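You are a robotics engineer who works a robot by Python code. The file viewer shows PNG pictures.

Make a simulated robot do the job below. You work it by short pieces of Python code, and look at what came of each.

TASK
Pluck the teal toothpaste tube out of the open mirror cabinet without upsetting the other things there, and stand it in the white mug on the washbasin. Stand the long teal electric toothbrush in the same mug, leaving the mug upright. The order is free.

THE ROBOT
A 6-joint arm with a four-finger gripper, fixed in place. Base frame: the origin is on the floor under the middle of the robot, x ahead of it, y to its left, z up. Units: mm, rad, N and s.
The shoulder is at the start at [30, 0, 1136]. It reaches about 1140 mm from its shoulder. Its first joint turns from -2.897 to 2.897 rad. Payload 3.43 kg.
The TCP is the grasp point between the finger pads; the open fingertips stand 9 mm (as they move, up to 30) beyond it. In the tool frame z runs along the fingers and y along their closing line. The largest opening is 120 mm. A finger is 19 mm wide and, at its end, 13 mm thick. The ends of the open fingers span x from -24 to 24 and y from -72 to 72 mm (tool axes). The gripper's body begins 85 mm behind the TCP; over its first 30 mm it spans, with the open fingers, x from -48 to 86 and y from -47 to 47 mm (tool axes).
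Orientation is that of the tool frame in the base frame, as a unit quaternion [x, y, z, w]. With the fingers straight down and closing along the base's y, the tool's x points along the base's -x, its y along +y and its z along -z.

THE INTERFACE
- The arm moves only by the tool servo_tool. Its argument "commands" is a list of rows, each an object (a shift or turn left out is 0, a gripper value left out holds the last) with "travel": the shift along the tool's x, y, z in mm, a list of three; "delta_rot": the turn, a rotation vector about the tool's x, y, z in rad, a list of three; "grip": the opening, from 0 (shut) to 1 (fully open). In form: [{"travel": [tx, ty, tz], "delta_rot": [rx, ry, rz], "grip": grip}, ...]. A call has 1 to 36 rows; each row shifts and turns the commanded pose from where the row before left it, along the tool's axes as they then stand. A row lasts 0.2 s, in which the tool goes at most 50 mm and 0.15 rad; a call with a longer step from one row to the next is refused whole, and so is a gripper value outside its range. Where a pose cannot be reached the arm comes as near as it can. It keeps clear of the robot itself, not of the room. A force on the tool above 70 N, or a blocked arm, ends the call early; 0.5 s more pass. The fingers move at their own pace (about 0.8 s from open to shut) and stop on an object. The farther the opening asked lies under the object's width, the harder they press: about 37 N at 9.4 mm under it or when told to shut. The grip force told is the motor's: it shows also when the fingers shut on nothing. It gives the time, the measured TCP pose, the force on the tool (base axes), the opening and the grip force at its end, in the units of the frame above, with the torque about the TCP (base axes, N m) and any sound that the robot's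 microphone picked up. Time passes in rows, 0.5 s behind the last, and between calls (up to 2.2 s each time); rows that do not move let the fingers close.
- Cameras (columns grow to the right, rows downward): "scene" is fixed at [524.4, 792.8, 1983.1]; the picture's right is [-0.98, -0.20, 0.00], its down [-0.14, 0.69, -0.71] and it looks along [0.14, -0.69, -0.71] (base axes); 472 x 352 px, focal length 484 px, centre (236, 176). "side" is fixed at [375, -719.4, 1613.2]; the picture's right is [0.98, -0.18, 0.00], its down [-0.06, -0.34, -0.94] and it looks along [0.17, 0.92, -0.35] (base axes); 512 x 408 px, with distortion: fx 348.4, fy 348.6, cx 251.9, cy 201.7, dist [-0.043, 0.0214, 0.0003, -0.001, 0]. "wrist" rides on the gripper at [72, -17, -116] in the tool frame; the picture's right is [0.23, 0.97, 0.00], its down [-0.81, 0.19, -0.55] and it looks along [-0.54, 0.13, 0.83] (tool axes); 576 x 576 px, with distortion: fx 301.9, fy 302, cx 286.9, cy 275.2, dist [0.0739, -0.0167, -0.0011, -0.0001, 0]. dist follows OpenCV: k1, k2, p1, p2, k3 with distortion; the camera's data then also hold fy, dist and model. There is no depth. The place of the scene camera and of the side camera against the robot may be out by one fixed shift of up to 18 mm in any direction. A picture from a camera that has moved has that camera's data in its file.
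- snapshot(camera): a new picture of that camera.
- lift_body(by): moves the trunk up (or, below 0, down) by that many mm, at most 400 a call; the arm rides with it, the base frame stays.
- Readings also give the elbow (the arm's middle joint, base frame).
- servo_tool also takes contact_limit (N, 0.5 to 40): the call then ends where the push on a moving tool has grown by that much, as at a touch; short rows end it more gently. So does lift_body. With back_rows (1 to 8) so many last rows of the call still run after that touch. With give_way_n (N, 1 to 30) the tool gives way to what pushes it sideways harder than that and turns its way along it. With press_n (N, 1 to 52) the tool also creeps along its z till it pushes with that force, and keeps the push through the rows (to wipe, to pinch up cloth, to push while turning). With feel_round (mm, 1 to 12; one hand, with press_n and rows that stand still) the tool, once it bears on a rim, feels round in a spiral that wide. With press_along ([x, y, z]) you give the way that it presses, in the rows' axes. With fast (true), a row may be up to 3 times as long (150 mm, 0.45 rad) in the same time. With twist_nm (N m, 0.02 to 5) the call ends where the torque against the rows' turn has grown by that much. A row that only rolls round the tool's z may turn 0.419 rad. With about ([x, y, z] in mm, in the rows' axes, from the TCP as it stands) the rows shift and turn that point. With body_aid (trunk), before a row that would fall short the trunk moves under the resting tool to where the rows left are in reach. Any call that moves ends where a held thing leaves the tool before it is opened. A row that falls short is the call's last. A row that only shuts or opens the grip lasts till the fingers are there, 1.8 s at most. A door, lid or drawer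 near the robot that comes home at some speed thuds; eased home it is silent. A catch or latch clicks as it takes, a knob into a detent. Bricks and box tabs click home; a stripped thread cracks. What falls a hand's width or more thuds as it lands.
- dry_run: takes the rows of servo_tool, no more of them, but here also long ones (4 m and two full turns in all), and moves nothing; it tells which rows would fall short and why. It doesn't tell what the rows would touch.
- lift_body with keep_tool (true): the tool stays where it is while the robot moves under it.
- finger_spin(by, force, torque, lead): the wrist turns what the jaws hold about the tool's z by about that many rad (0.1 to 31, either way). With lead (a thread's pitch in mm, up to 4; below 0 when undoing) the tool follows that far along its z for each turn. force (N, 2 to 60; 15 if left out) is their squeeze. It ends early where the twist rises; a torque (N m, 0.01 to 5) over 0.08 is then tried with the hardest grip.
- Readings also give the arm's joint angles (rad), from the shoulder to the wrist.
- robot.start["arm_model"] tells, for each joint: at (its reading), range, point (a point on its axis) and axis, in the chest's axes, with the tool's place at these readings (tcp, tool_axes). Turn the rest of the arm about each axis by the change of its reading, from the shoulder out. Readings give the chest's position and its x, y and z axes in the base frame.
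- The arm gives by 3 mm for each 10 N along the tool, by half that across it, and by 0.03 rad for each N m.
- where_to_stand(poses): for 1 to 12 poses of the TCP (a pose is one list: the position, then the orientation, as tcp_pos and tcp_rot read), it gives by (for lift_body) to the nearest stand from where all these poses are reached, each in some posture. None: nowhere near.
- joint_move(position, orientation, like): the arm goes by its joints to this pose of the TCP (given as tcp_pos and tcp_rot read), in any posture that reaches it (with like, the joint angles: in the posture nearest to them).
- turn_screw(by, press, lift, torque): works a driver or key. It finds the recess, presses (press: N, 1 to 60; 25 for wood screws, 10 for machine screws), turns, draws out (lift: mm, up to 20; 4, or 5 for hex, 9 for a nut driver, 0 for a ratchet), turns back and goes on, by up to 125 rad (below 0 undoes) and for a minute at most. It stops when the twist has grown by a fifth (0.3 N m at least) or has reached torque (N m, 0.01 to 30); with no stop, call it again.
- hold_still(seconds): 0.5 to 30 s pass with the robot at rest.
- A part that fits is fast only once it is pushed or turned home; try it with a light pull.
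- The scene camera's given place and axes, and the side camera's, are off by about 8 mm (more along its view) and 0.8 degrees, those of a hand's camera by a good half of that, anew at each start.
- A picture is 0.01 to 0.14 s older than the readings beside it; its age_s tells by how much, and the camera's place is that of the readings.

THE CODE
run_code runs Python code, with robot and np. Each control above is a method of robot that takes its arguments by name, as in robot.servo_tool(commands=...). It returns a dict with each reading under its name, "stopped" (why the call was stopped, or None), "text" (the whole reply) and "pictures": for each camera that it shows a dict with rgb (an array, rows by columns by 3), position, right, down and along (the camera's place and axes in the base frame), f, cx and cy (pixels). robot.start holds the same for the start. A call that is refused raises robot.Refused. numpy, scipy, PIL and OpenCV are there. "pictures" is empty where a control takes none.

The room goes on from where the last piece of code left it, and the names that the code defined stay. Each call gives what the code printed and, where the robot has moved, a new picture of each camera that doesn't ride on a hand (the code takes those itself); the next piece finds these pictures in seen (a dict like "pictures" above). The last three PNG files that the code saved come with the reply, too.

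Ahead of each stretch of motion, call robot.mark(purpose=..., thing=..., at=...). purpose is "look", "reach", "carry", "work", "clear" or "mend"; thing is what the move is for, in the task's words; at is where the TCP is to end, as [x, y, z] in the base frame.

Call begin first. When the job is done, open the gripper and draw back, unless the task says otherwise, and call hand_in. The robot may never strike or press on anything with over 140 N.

Request:
begin()

```text
The code runs in /workdir/runs/start0.
time: 0.0
tcp_pos: [354.6, 94.8, 1613.6]
tcp_rot: [0.0, 1.0, -0.002, 0.0]
force: [-0.9, 0.3, 0.2]
moment: [0.02, 0.01, -0.01]
finger_gap: 119.5
gripper_force: 0.0
joint angles: [-0.284, 0.01, 0.0, 0.648, 0.0, 1.571, 0.284]
elbow: [34.4, 0.7, 1554.4]
trunk travel left (down, up): [-123.0, 417.0]
chest position: [1.7, 1.1, 1135.9]
chest axes: [[1.0, 0.0, -0.0014], [0.0, 1.0, -0.0009], [0.0014, 0.0009, 1.0]]
at 0 s; pictures: scene, side
```

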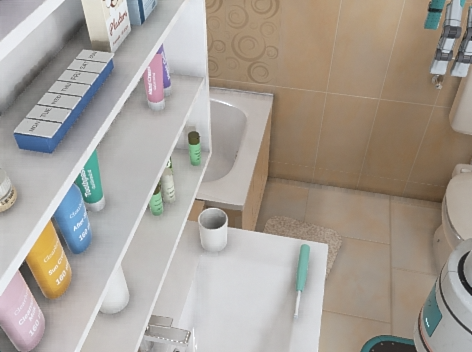

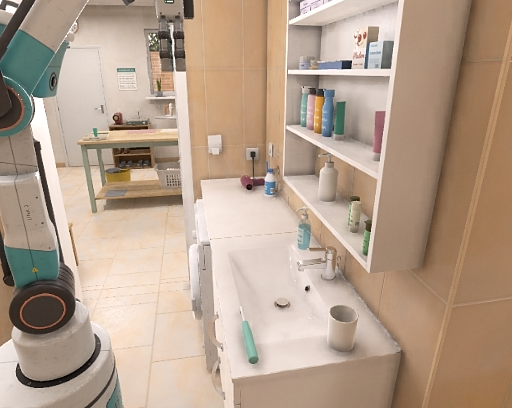

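```python
import numpy as np, cv2, json
from PIL import Image
s=robot.start
for k,v in s.items():
    if k not in('pictures',): print(k, v if k!='text' else '')
for k,p in s['pictures'].items():
    print(k,{a:b for a,b in p.items() if a!='rgb'})
def save(p,name,scale=3,box=None):
    im=Image.fromarray(np.asarray(p['rgb']).astype(np.uint8))
    if box: im=im.crop(box)
    im=im.resize((int(im.width*scale),int(im.height*scale)),Image.BICUBIC); im.save(name)
save(s['pictures']['scene'],'scene.png',3)
save(s['pictures']['side'],'side.png',3)
w=robot.snapshot(camera='wrist')
print(w.keys())
print({a:b for a,b in w['pictures']['wrist'].items() if a!='rgb'})
save(w['pictures']['wrist'],'wrist.png',2)
```

```text
stopped None
text 
time 0.0
tcp_pos [354.6, 94.8, 1613.6]
tcp_rot [0.0, 1.0, -0.002, 0.0]
force [-0.9, 0.3, 0.2]
moment [0.02, 0.01, -0.01]
finger_gap 119.5
gripper_force 0.0
joint angles [-0.284, 0.01, 0.0, 0.648, 0.0, 1.571, 0.284]
elbow [34.4, 0.7, 1554.4]
trunk travel left (down, up) [-123.0, 417.0]
chest position [1.7, 1.1, 1135.9]
chest axes [[1.0, 0.0, -0.0014], [0.0, 1.0, -0.0009], [0.0014, 0.0009, 1.0]]
arm_model {'at': [-0.28466, 0.01012, 0.0, 0.64752, -0.00052, 1.57027, 0.28484], 'range': [[-2.86234, 2.86234], [-0.90757, 1.46608], [0.0, 0.0], [0.48869, 2.9147], [-2.86234, 2.86234], [-2.00713, 2.00713], [-3.00197, 3.00197]], 'point': [[28.6, -0.9, -174.2], [28.4, -1.0, 0.8], [29.4, -0.8, 125.6], [31.9, -0.2, 416.8], [253.7, 64.5, 723.4], [349.7, 92.6, 723.6], [349.8, 92.7, 658.6]], 'axis': [[0.0014, 0.0009, -1.0], [0.0, 0.0, 0.0], [0.0, 0.0, 0.0], [0.0, 0.0, 0.0], [0.9598, 0.2808, 0.0016], [-0.2808, 0.9598, -0.0001], [0.002, 0.0005, -1.0]], 'slides': [False, False, False, False, False, False, False], 'tcp': [350.2, 92.7, 480.6], 'tool_axes': [[-1.0, 0.0001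, -0.002], [0.0001, 1.0, 0.0005], [0.002, 0.0005, -1.0]]}
scene {'position': array([ 524.4,  792.8, 1983.1]), 'right': array([-0.9791, -0.2033,  0.    ]), 'down': array([-0.1435,  0.6913, -0.7082]), 'along': array([ 0.144 , -0.6934, -0.706 ]), 'f': 483.6, 'cx': 236.0, 'cy': 176.0, 'age_s': 0.1}
wrist {'position': array([ 281.7,   79.2, 1729.8]), 'right': array([-2.308e-01,  9.730e-01, -5.000e-04]), 'down': array([0.811 , 0.1927, 0.5524]), 'along': array([ 0.5376,  0.127 , -0.8335]), 'f': 301.9, 'cx': 286.9, 'cy': 275.2, 'fy': 302.0, 'dist': array([ 0.0739, -0.0167, -0.0011, -0.0001,  0.    ]), 'model': 'radial', 'age_s': 0.102}
side {'position': array([ 375. , -719.4, 1613.2]), 'right': array([ 0.9843, -0.1764,  0.    ]), 'down': array([-0.0614, -0.3427, -0.9374]), 'along': array([ 0.1654,  0.9227, -0.3482]), 'f': 348.4, 'cx': 251.9, 'cy': 201.7, 'fy': 348.6, 'dist': array([-0.043 ,  0.0214,  0.0003, -0.001 ,  0.    ]), 'model': 'radial', 'age_s': 0.126}
dict_keys(['stopped', 'text', 'taken', 'pictures'])
{'position': array([ 281.7,   79.2, 1729.8]), 'right': array([-2.308e-01,  9.730e-01, -5.000e-04]), 'down': array([0.811 , 0.1927, 0.5524]), 'along': array([ 0.5376,  0.127 , -0.8335]), 'f': 301.9, 'cx': 286.9, 'cy': 275.2, 'fy': 302.0, 'dist': array([ 0.0739, -0.0167, -0.0011, -0.0001,  0.    ]), 'model': 'radial', 'age_s': 0.102}
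at 0 s; pictures: scene.png, side.png, wrist.png
```

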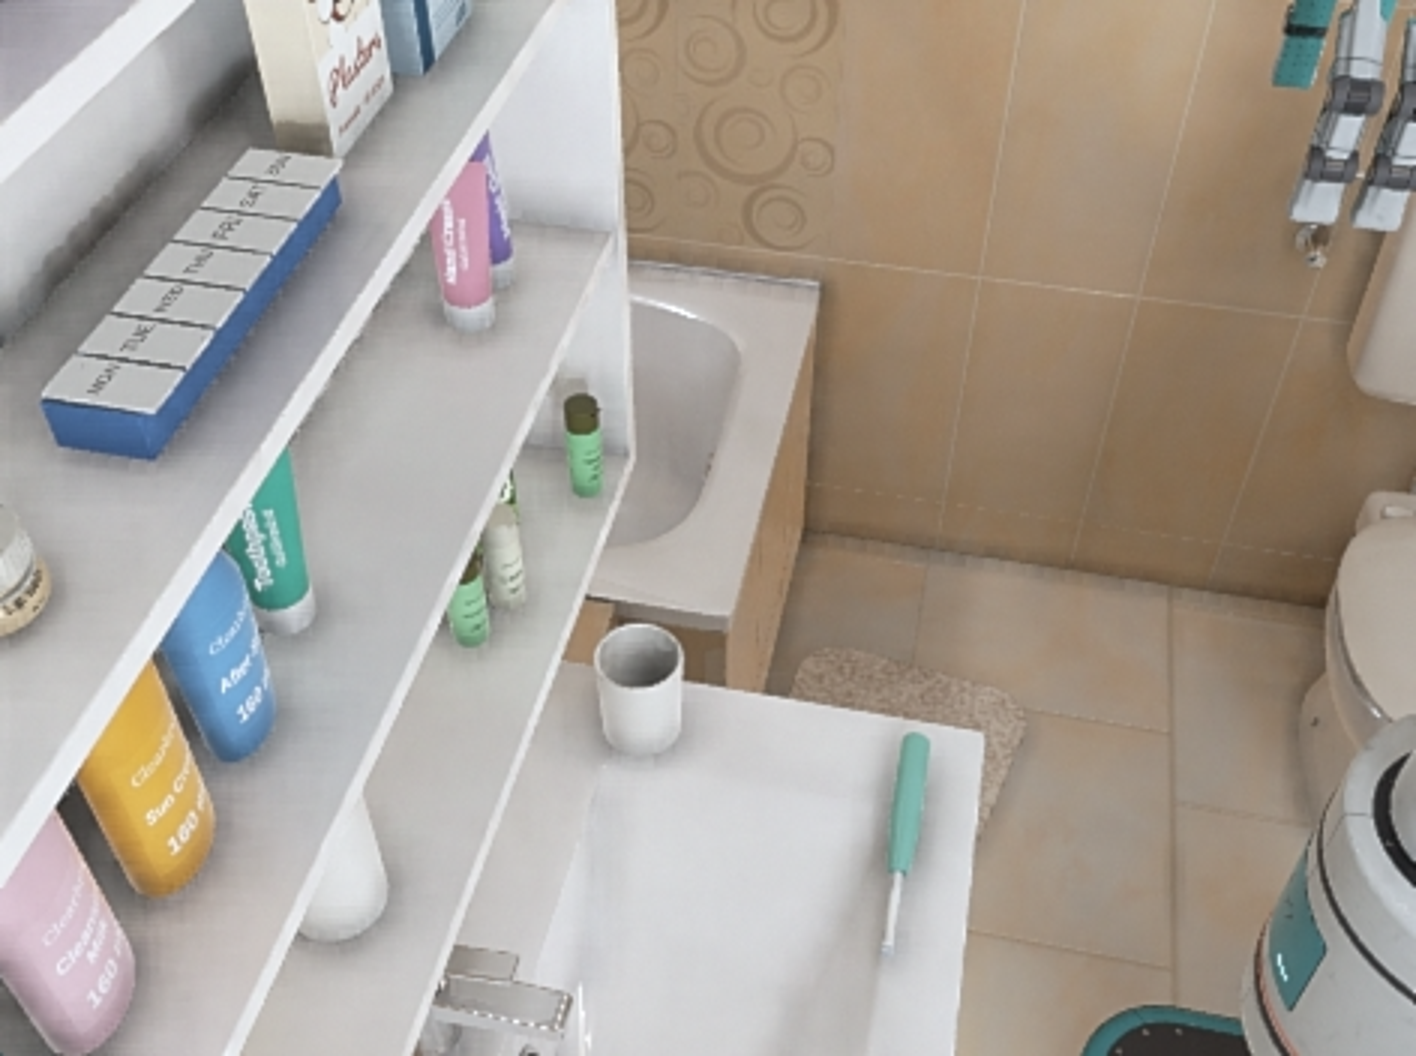

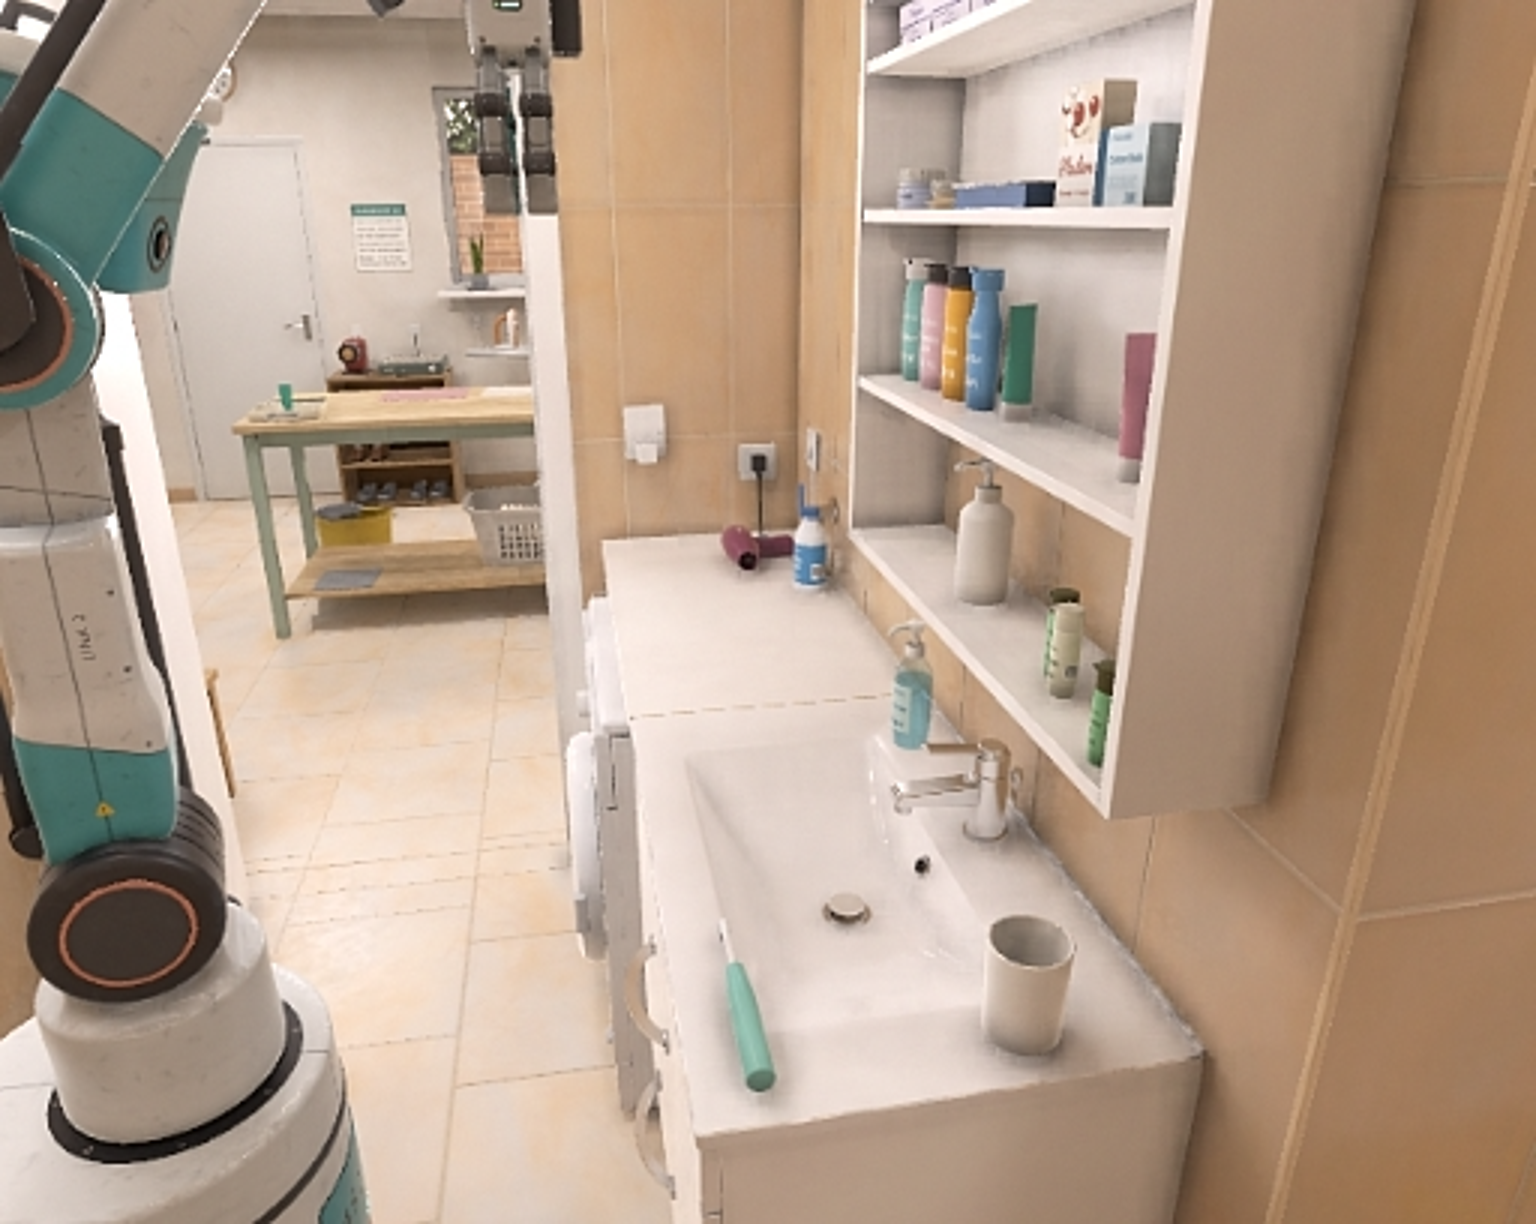

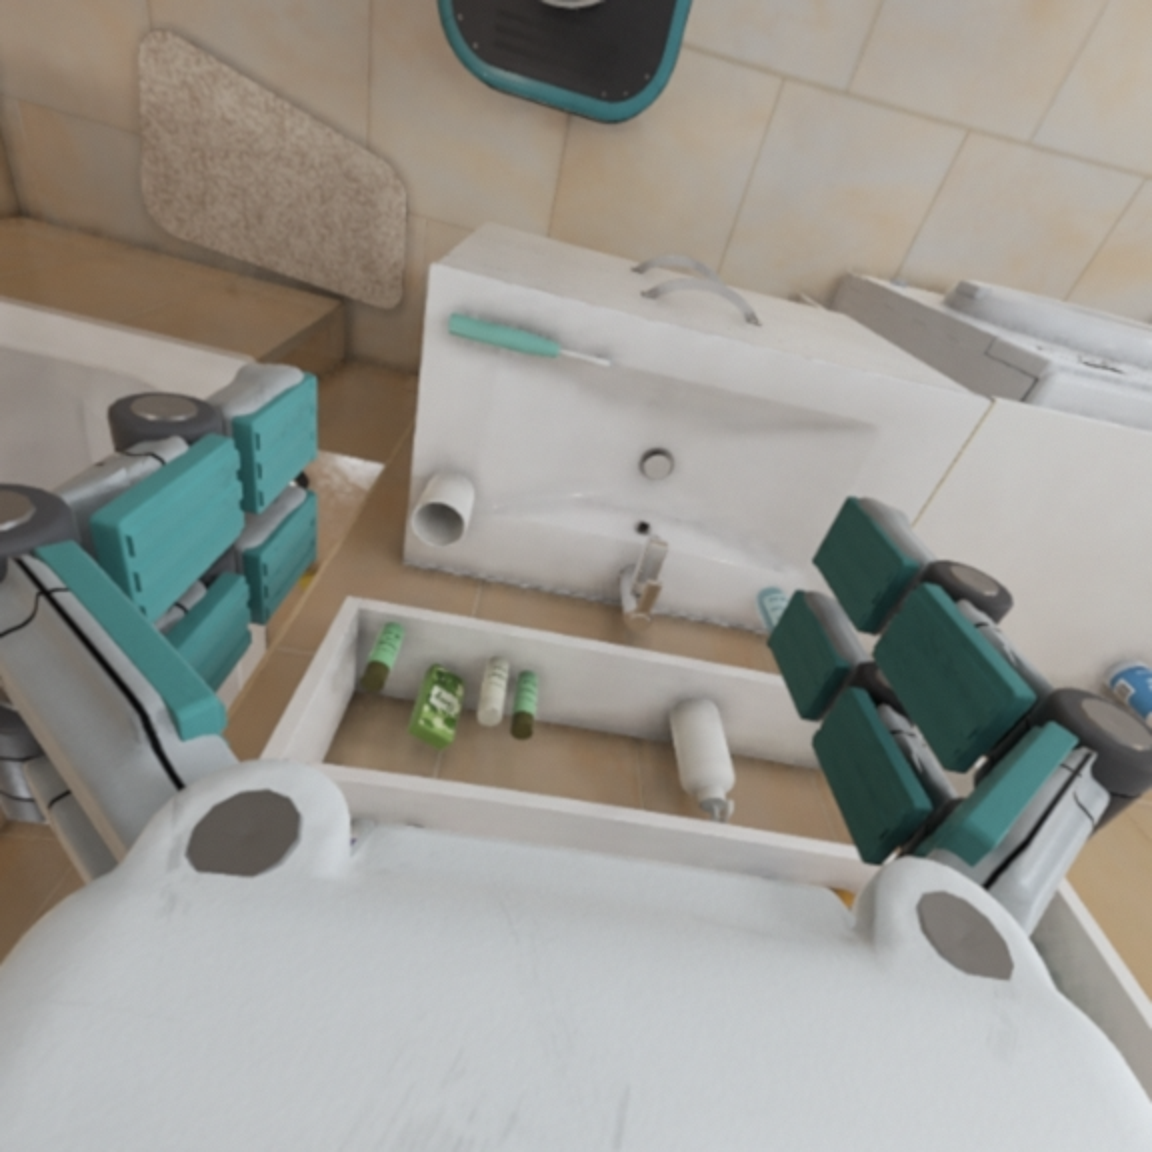

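```python
from PIL import ImageDraw
from scipy.spatial.transform import Rotation as Rot
from scipy.optimize import least_squares
P0=dict(s['pictures']); P0['wrist']=w['pictures']['wrist']
def K(p): return np.array([[p['f'],0,p['cx']],[0,p.get('fy',p['f']),p['cy']],[0,0,1.]])
def D(p): return np.array(p.get('dist',np.zeros(5)),float)
def Rm(p): return np.array([p['right'],p['down'],p['along']],float)
def ray(p,uv):
    n=cv2.undistortPoints(np.array([[uv]],float),K(p),D(p))[0,0]
    d=Rm(p).T@np.array([n[0],n[1],1]); return np.array(p['position'],float),d/np.linalg.norm(d)
def proj(p,X):
    X=np.atleast_2d(np.array(X,float)); c=(X-p['position'])@Rm(p).T
    return cv2.projectPoints(c,np.zeros(3),np.zeros(3),K(p),D(p))[0][:,0]
def tri(*obs):
    A=np.zeros((3,3));b=np.zeros(3);rs=[ray(p,uv) for p,uv in obs]
    for o,d in rs:
        M=np.eye(3)-np.outer(d,d);A+=M;b+=M@o
    X=np.linalg.solve(A,b)
    return X.round(1),[round(float(np.linalg.norm(np.cross(X-o,d))),1) for o,d in rs]
def onz(p,uv,z,ax=2):
    o,d=ray(p,uv);return o+d*(z-o[ax])/d[ax]
def crop(p,box,sc,step=10):
    im=Image.fromarray(np.asarray(p['rgb']).astype(np.uint8)).crop(box)
    im=im.resize((im.width*sc,im.height*sc),Image.BICUBIC);d=ImageDraw.Draw(im)
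    for u in range((box[0]+step-1)//step*step,box[2],step):
        x=(u-box[0]+.5)*sc;d.line([(x,0),(x,8)],fill='red');d.text((x+2,8),str(u),fill='red')
        for v in range((box[1]+step-1)//step*step,box[3],step):
            y=(v-box[1]+.5)*sc;d.ellipse([x-1,y-1,x+1,y+1],fill='red')
    for v in range((box[1]+step-1)//step*step,box[3],step):
        y=(v-box[1]+.5)*sc;d.line([(0,y),(8,y)],fill='red');d.text((10,y-5),str(v),fill='red')
    return im
def row(ims,name):
    W=sum(i.width for i in ims);H=max(i.height for i in ims);o=Image.new('RGB',(W,H));x=0
    for i in ims:o.paste(i,(x,0));x+=i.width
    o.save(name)
def avg(cam,n=6):
    ps=[robot.snapshot(camera=cam)['pictures'][cam] for i in range(n)]
    p=dict(ps[-1]);p['rgb']=np.mean([q['rgb'] for q in ps],0).round().astype(np.uint8);return p
crop(P0['scene'],(185,195,340,335),8).save('a.png')
crop(P0['side'],(220,280,410,390),8).save('b.png')
crop(P0['wrist'],(190,120,350,320),6).save('c.png')
```

```text
at 0 s; pictures: a.png, b.png, c.png
```

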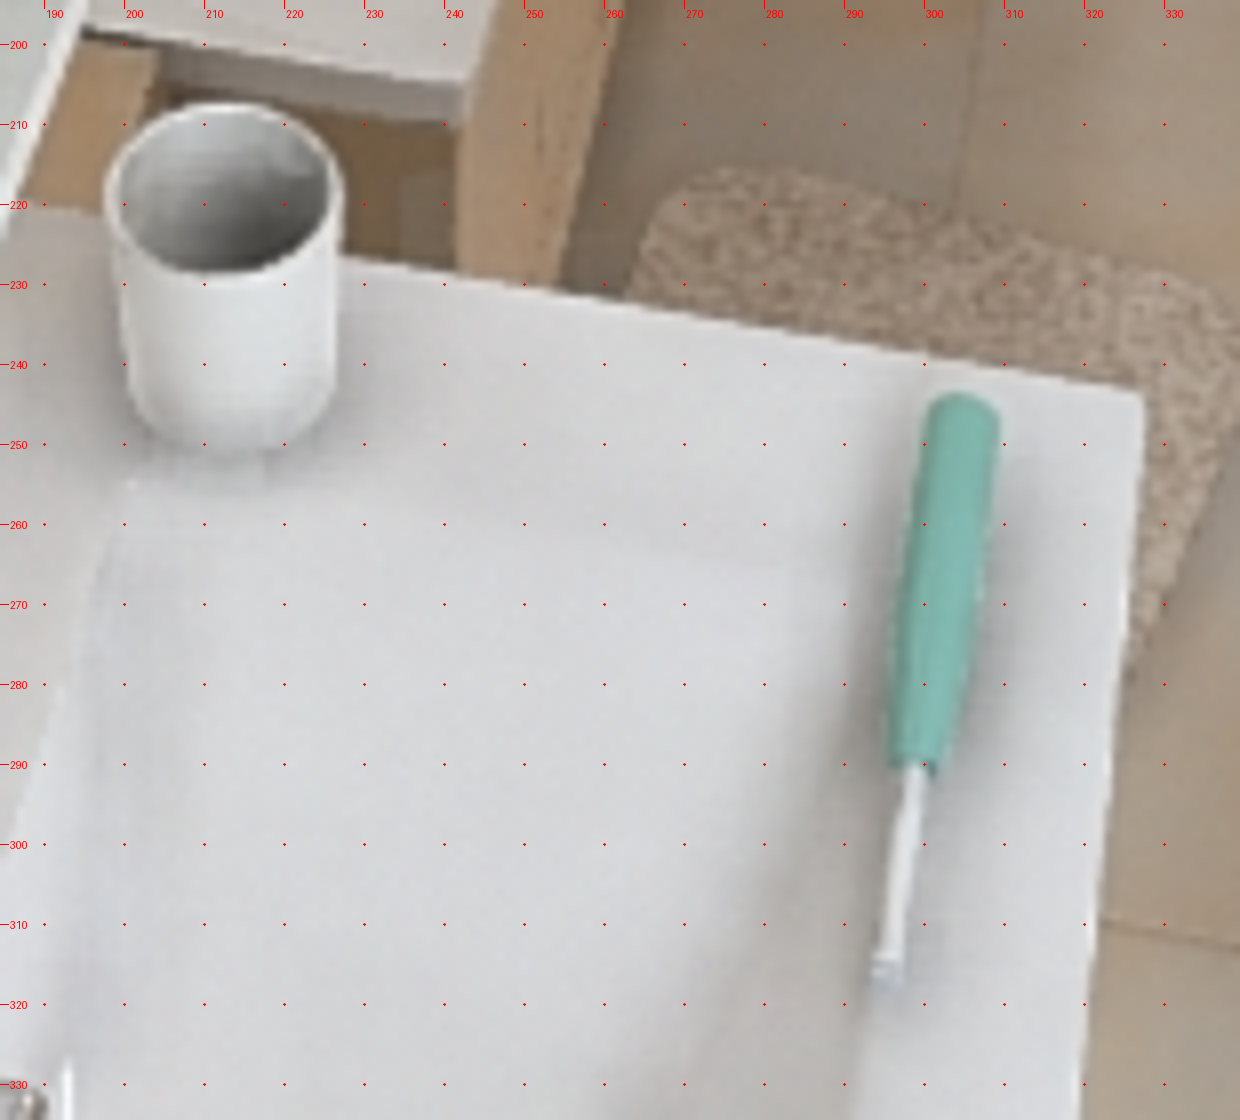

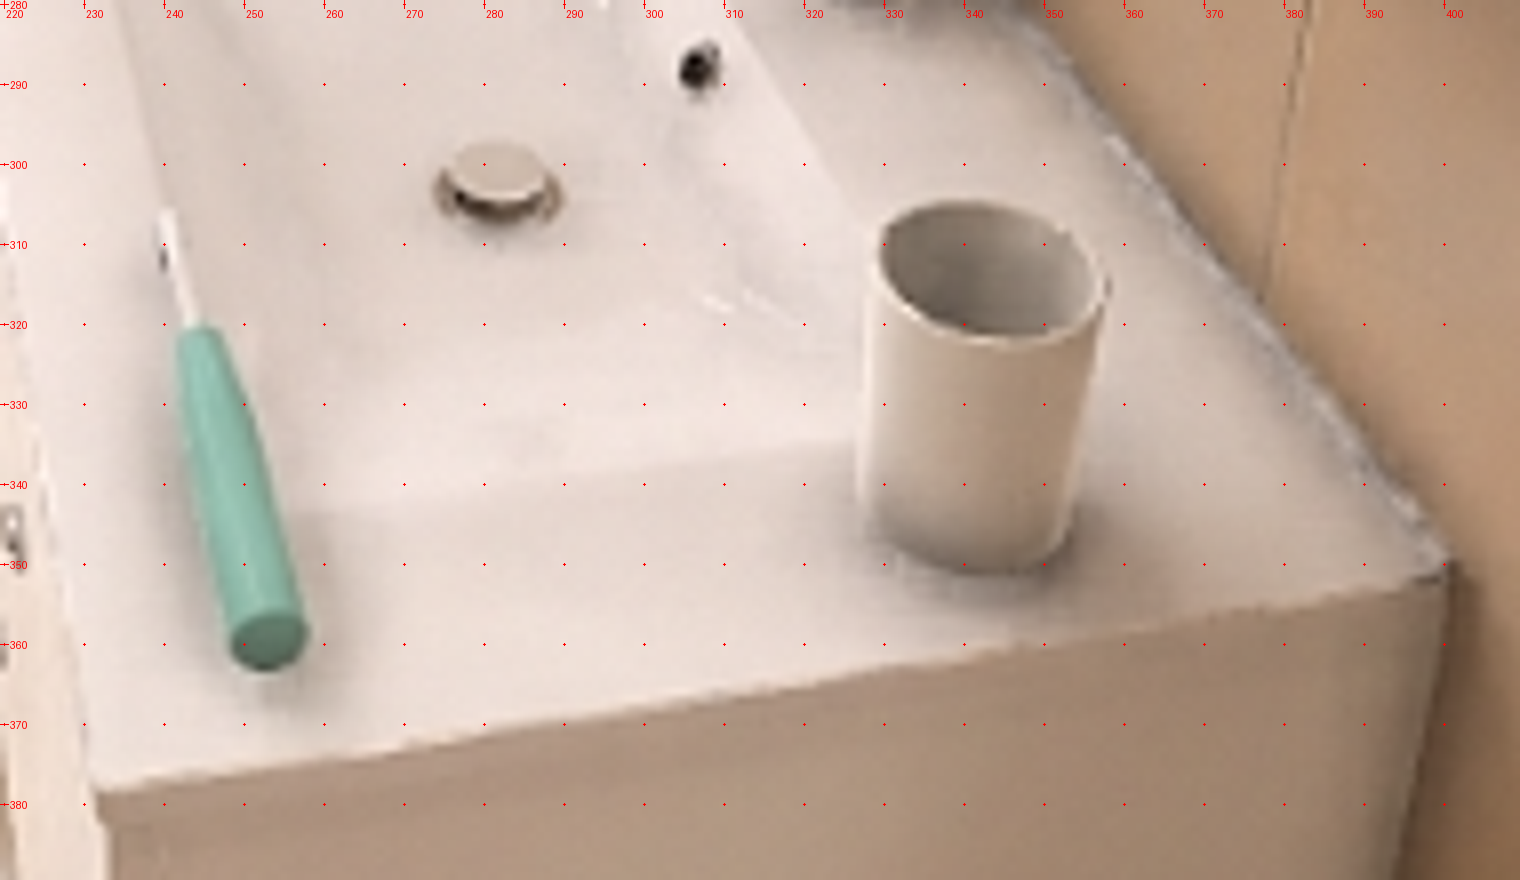

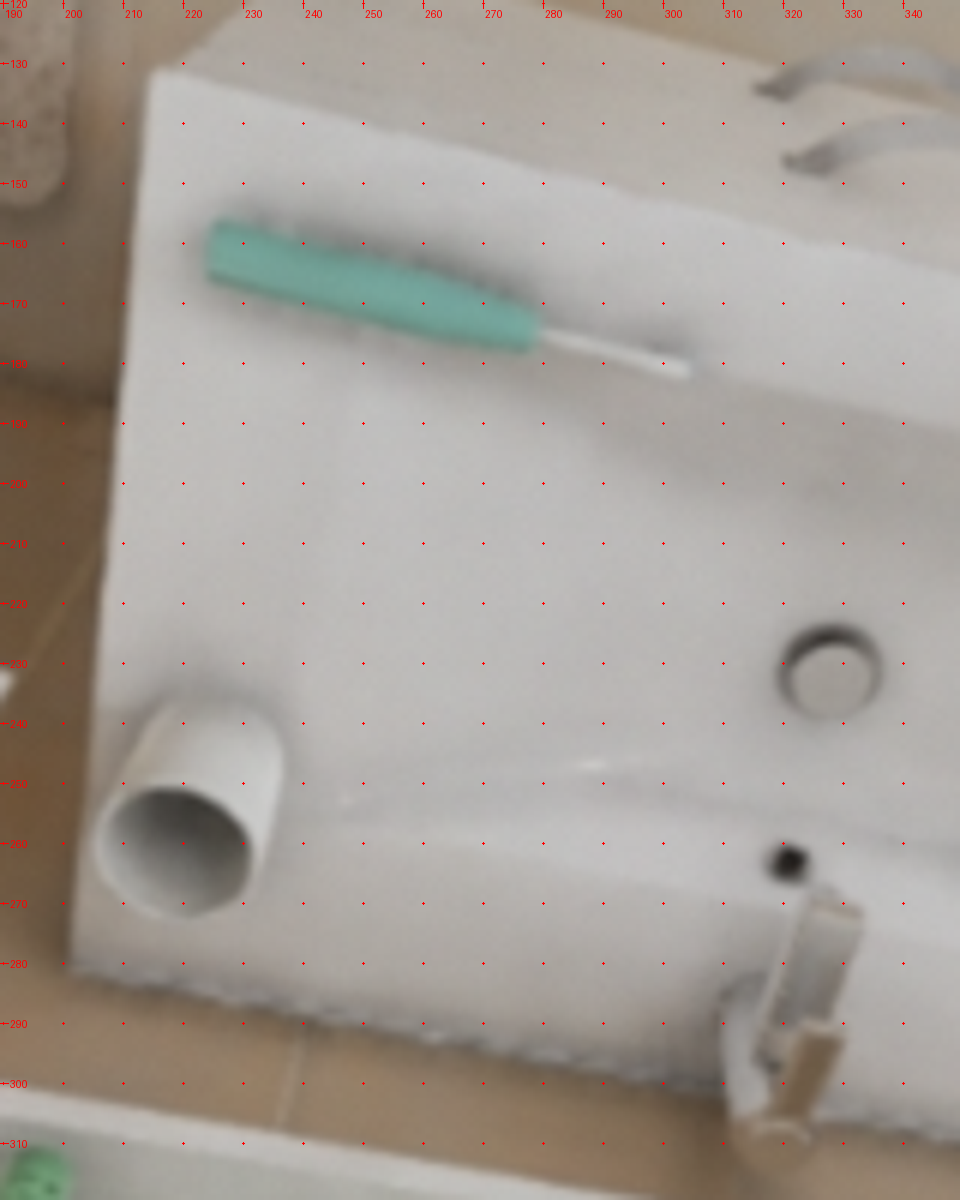

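```python
sc_,sd_,wr_=P0['scene'],P0['side'],P0['wrist']
pts={'corner':dict(scene=(327.5,243.6),side=(231,378.3),wrist=(214.6,131)),
'mugtop':dict(scene=(212.5,218.3),side=(343.2,313.2),wrist=(218.8,261.5)),
'neck':dict(scene=(298.9,290.3),side=(243.9,321.8),wrist=(279,174.8)),
'butt':dict(scene=(305,247),side=(253,359.6),wrist=(224.3,161.2)),
'tip':dict(scene=(295.3,317.5),side=(240.2,306),wrist=(304.5,181.3)),
'drain':dict(side=(281.8,300.8),wrist=(328,232.6)),
'over':dict(side=(306.8,287.8),wrist=(321,263.2)),
'backcorner':dict(side=(400.5,351),wrist=(201,281)),
}
for k,v in pts.items():
    print(k,tri(*[(P0[c],uv) for c,uv in v.items()]))
crop(P0['scene'],(0,0,230,260),5).save('a.png')
crop(P0['side'],(275,50,430,290),6).save('b.png')
crop(P0['wrist'],(120,280,450,450),5).save('c.png')
```

```text
corner (array([441.5, -65.1, 898.2]), [1.4, 2.1, 2.5])
mugtop (array([ 752.6,   -4. , 1003.2]), [1.4, 2.7, 3.1])
neck (array([502. , 112.5, 918.9]), [2.3, 2.3, 2.7])
butt (array([502.6, -30.6, 913.3]), [2.6, 1.5, 3.4])
tip (array([502.3, 185.8, 918.4]), [4.7, 4.2, 6.5])
drain (array([669.4, 308. , 831.6]), [1.0, 1.0])
over (array([762. , 308.2, 875.8]), [1.5, 1.5])
backcorner (array([903.2, -65.8, 904.9]), [1.2, 1.2])
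at 0 s; pictures: a.png, b.png, c.png
```

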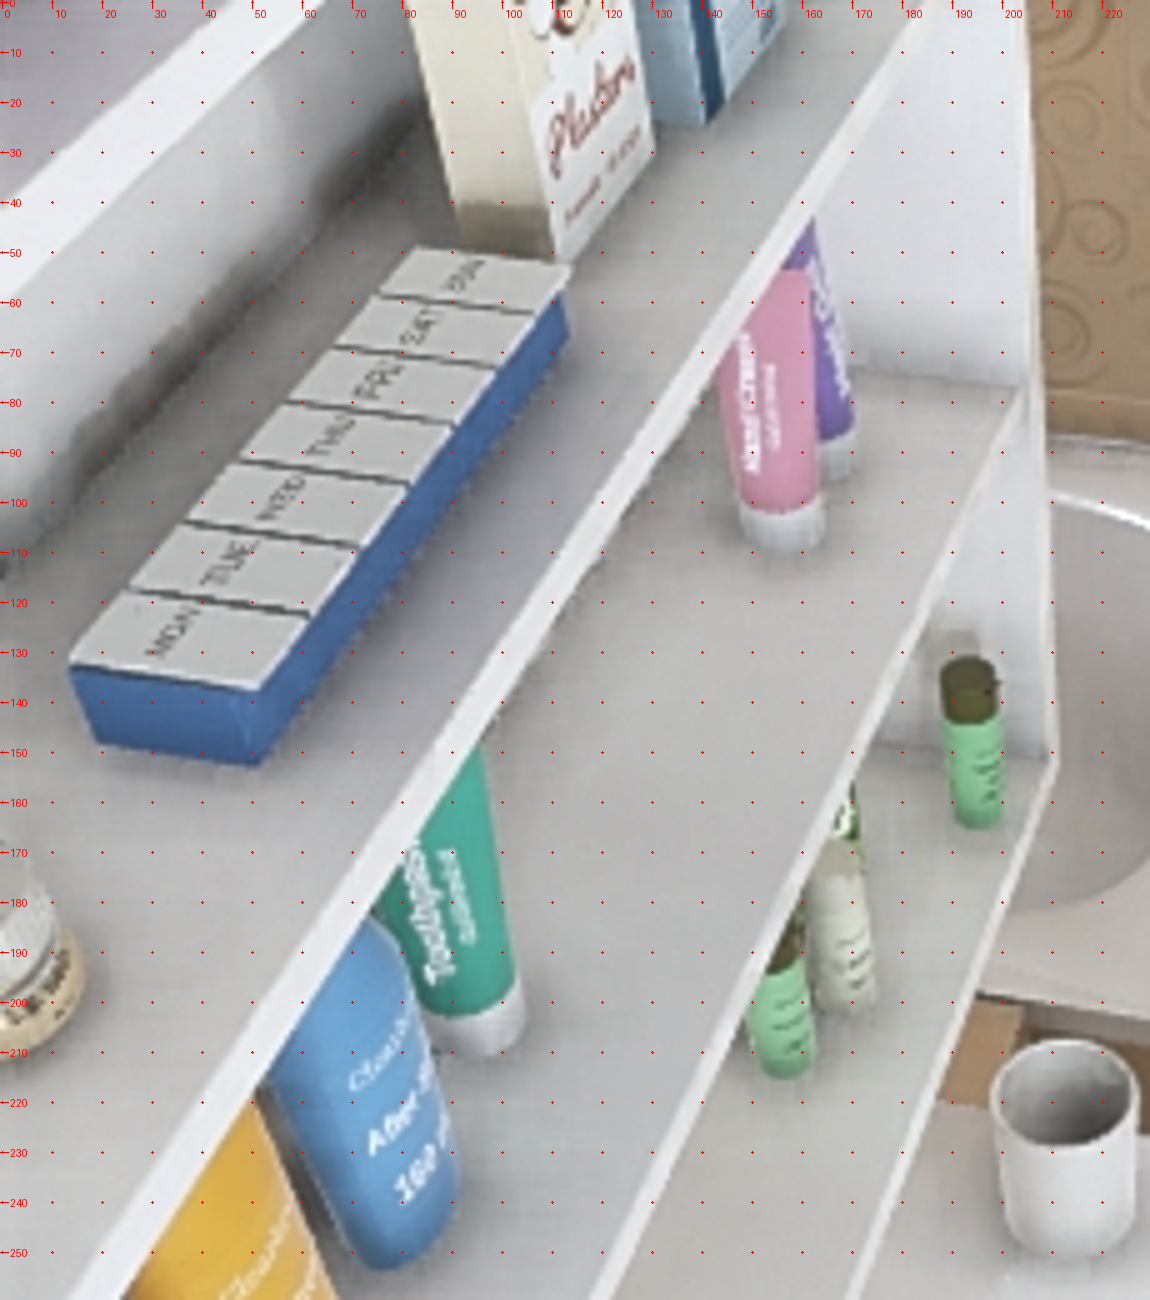

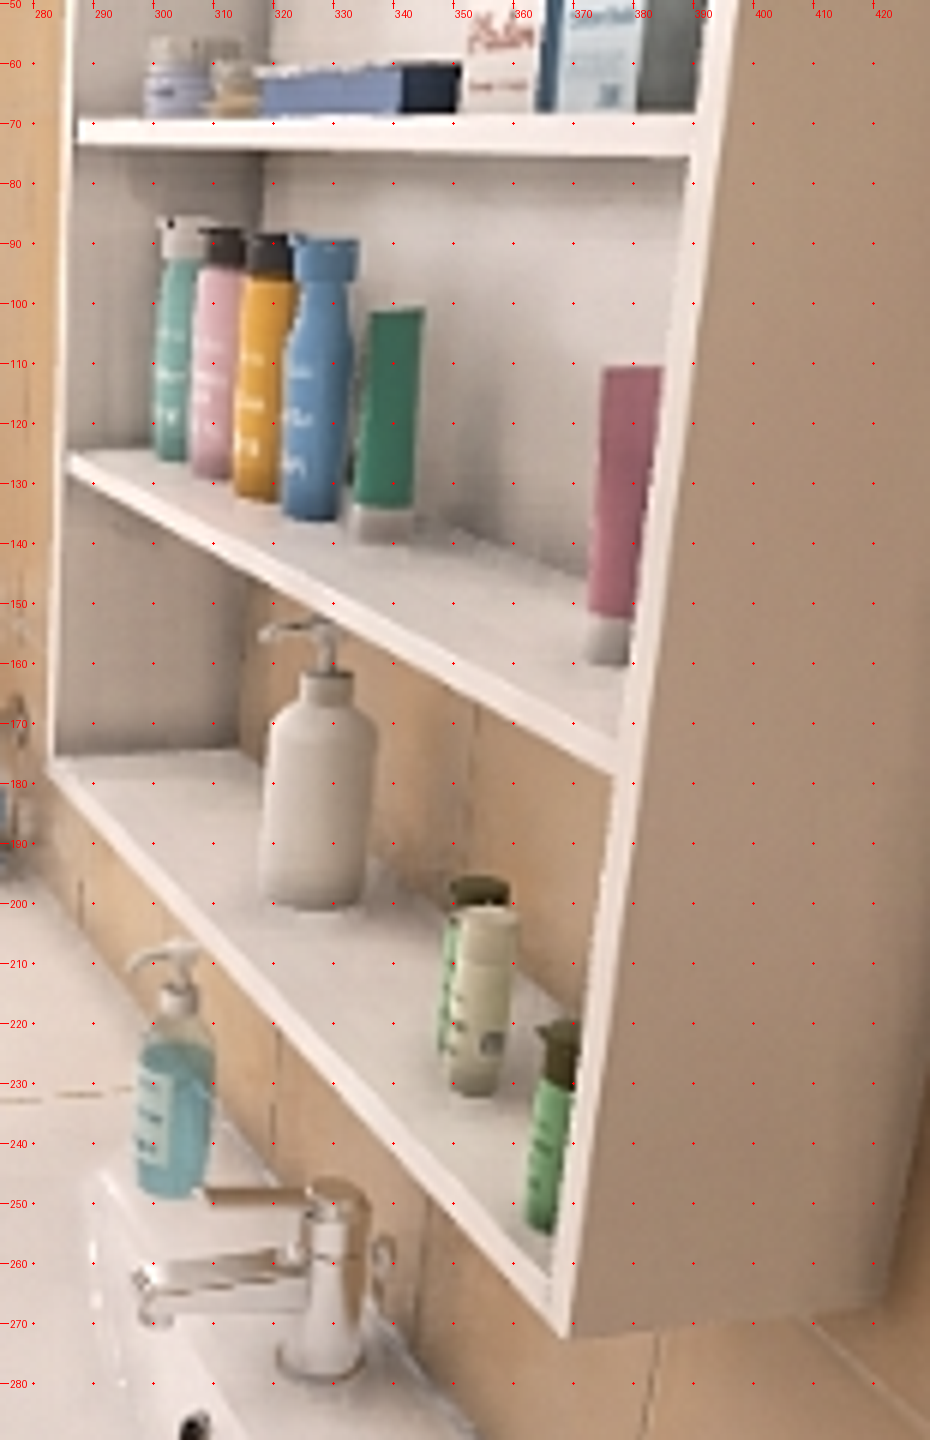

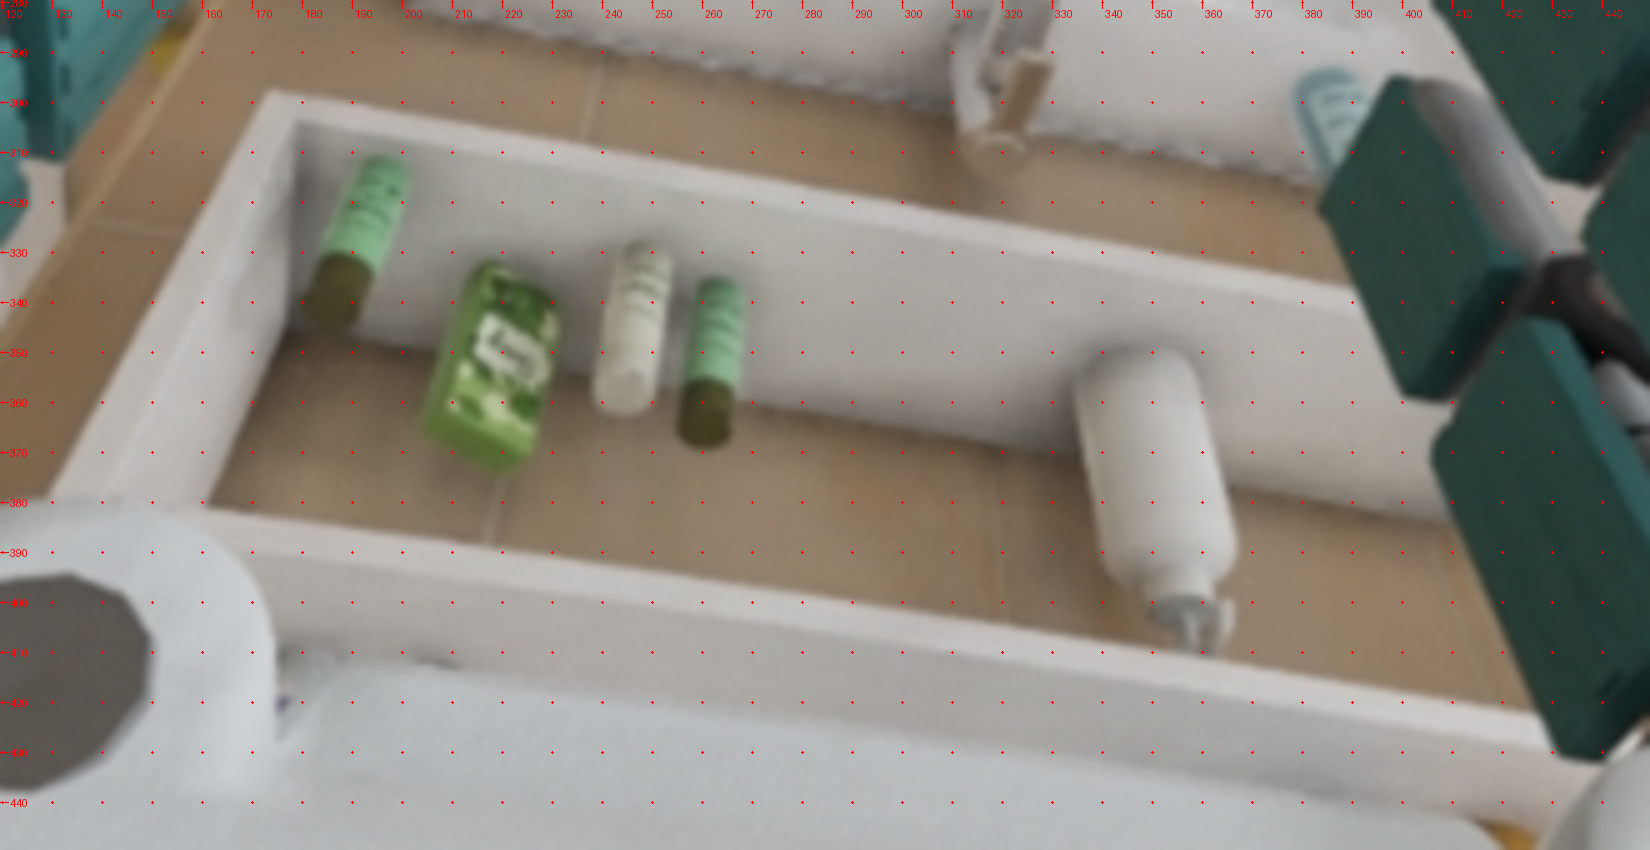

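```python
pts.update({'cab_bl':dict(scene=(211,152.5),side=(368.5,272.3),wrist=(173.5,297.5)),
'shelf2_corner':dict(scene=(203.3,77),side=(377.5,174),wrist=(157,386)),
'greenbot_top':dict(scene=(193.2,134.5),side=(368.5,220.8),wrist=(186.3,342)),
'capTP':dict(scene=(94.5,200.5),side=(338.2,137)),
'capHC':dict(scene=(156,103),side=(376.8,156)),
'blue':dict(scene=(79,243),side=(326,135)),
'pill':dict(scene=(114,53),side=(341.5,60)),
'pill2':dict(scene=(51.5,137),side=(318,61.5)),
})
for k,v in pts.items():
    print(k,tri(*[(P0[c],uv) for c,uv in v.items()]))
A=avg('scene');B=avg('side')
row([crop(A,(50,130,125,260),8),crop(B,(310,80,360,150),14)],'a.png')
```

```text
corner (array([441.5, -65.1, 898.2]), [1.4, 2.1, 2.5])
mugtop (array([ 752.6,   -4. , 1003.2]), [1.4, 2.7, 3.1])
neck (array([502. , 112.5, 918.9]), [2.3, 2.3, 2.7])
butt (array([502.6, -30.6, 913.3]), [2.6, 1.5, 3.4])
tip (array([502.3, 185.8, 918.4]), [4.7, 4.2, 6.5])
drain (array([669.4, 308. , 831.6]), [1.0, 1.0])
over (array([762. , 308.2, 875.8]), [1.5, 1.5])
backcorner (array([903.2, -65.8, 904.9]), [1.2, 1.2])
cab_bl (array([ 767.2,  -74.9, 1171.6]), [1.7, 3.6, 4.1])
shelf2_corner (array([ 771.5,  -41. , 1403.9]), [8.3, 6.4, 11.2])
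greenbot_top (array([ 788.4,  -14.4, 1276.5]), [3.1, 2.7, 3.8])
capTP (array([ 847.1,  336.7, 1418.6]), [0.6, 0.6])
capHC (array([ 835.3,   69.2, 1416.8]), [1.1, 1.1])
blue (array([ 837.7,  415.8, 1412.6]), [0.2, 0.2])
pill (array([ 803.3,  262. , 1645.5]), [3.7, 3.7])
pill2 (array([ 801.4,  442.6, 1647.4]), [2.7, 2.7])
at 0 s; pictures: a.png
```

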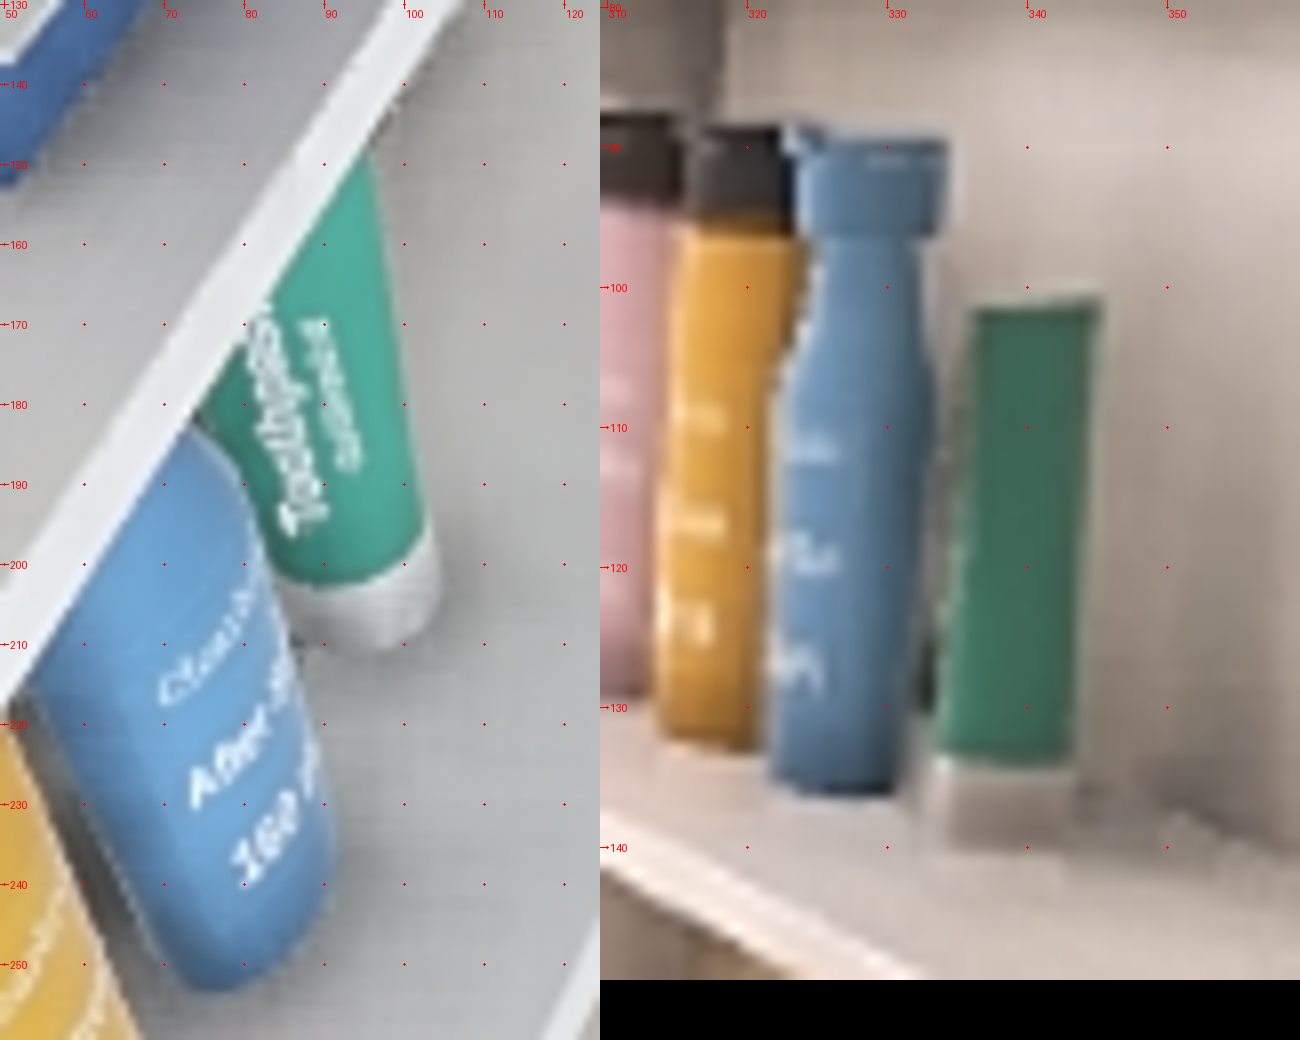

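```python
for n,uv in dict(up_under_r=(389.5,75.5),up_under_l=(287,73.3),up_top=(390,68.5),mid_top_r=(377.5,174),mid_top_l=(286,125),bot_r=(368.5,272.3),bot_l=(282.5,179)).items():
    print(n,onz(sd_,uv,768,0).round(0))
for n,uv in dict(tp_top=(340.6,101.2),tp_capTop=(338.3,133.7),tp_bot=(338.2,139.6)).items(): print(n,onz(sd_,uv,337,1).round(0))
print('blue top',onz(sd_,(329,89.5),416,1))
# mug rim
for c,uvs in dict(scene=[(197.5,219),(227.5,219),(199.6,218.5),(225.5,218.5)],side=[(328.5,311),(358,315),(329.5,311),(357,315)],wrist=[(204.8,260),(232.8,263),(206.3,260),(231.5,263)]).items():
    q=[onz(P0[c],uv,1003) for uv in uvs];print(c,np.linalg.norm(q[0]-q[1]),np.linalg.norm(q[2]-q[3]))
# brush width
for c,uvs in dict(scene=[(299.8,250),(309.4,251),(297,270),(307.3,271),(295.7,289),(302.6,290)],wrist=[(227,156.2),(225.5,166.3),(253,162.2),(250.5,173.3),(278.5,171.2),(277,178)]).items():
    q=[onz(P0[c],uv,915) for uv in uvs];print(c,[ (np.linalg.norm(q[i]-q[i+1]).round(1),((q[i]+q[i+1])/2).round(0)) for i in (0,2,4)])
def Rtool(az,down=0,roll=0):
    az,down=np.radians(az),np.radians(down)
    z=np.array([np.cos(az)*np.cos(down),np.sin(az)*np.cos(down),-np.sin(down)]);y=np.array([-np.sin(az),np.cos(az),0]);x=np.cross(y,z)
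    return Rot.from_matrix(np.c_[x,y,z])*Rot.from_rotvec([0,0,np.radians(roll)])
def pose(p,R): return [float(a) for a in list(p)+list(R.as_quat())]
poses={'grasp':pose([835,330,1530],Rtool(30)),'mug0':pose([750,0,1030],Rtool(0)),'mug-30':pose([750,0,1030],Rtool(-30)),'mug30':pose([730,-10,1030],Rtool(30)),'mugb':pose([715,0,1030],Rtool(0)),'brush':pose([502,80,930],Rtool(90,90))}
for k,v in poses.items(): print(k,robot.where_to_stand(poses=[v])['text'])
print(robot.where_to_stand(poses=list(poses.values())))
```

```text
up_under_r [ 768.  -59. 1610.]
up_under_l [ 768.  688. 1612.]
up_top [ 768.  -57. 1623.]
mid_top_r [ 768.  -59. 1410.]
mid_top_l [ 768.  679. 1412.]
bot_r [ 768.  -76. 1176.]
bot_l [ 768.  708. 1172.]
tp_top [ 846.  337. 1531.]
tp_capTop [ 847.  337. 1430.]
tp_bot [ 849.  337. 1410.]
blue top [ 837.13856191  416.         1562.52302927]
scene 79.06578390680363 68.32518627003232
side 78.32153083114419 73.0074291068381
wrist 77.04540315775311 69.35236749976661
scene [(np.float64(25.9), array([502., -14., 915.])), (np.float64(26.8), array([502.,  51., 915.])), (np.float64(17.4), array([503., 110., 915.]))]
wrist [(np.float64(25.4), array([503., -29., 915.])), (np.float64(28.8), array([503.,  37., 915.])), (np.float64(17.9), array([504., 107., 915.]))]
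grasp by: 100.0
mug0 by: -100.0
mug-30 by: 0.0
mug30 by: 0.0
mugb by: -100.0
brush by: 0.0
{'stopped': None, 'text': 'by: -100.0', 'by': -100.0, 'pictures': {}}
at 0 s; pictures: scene, side
```

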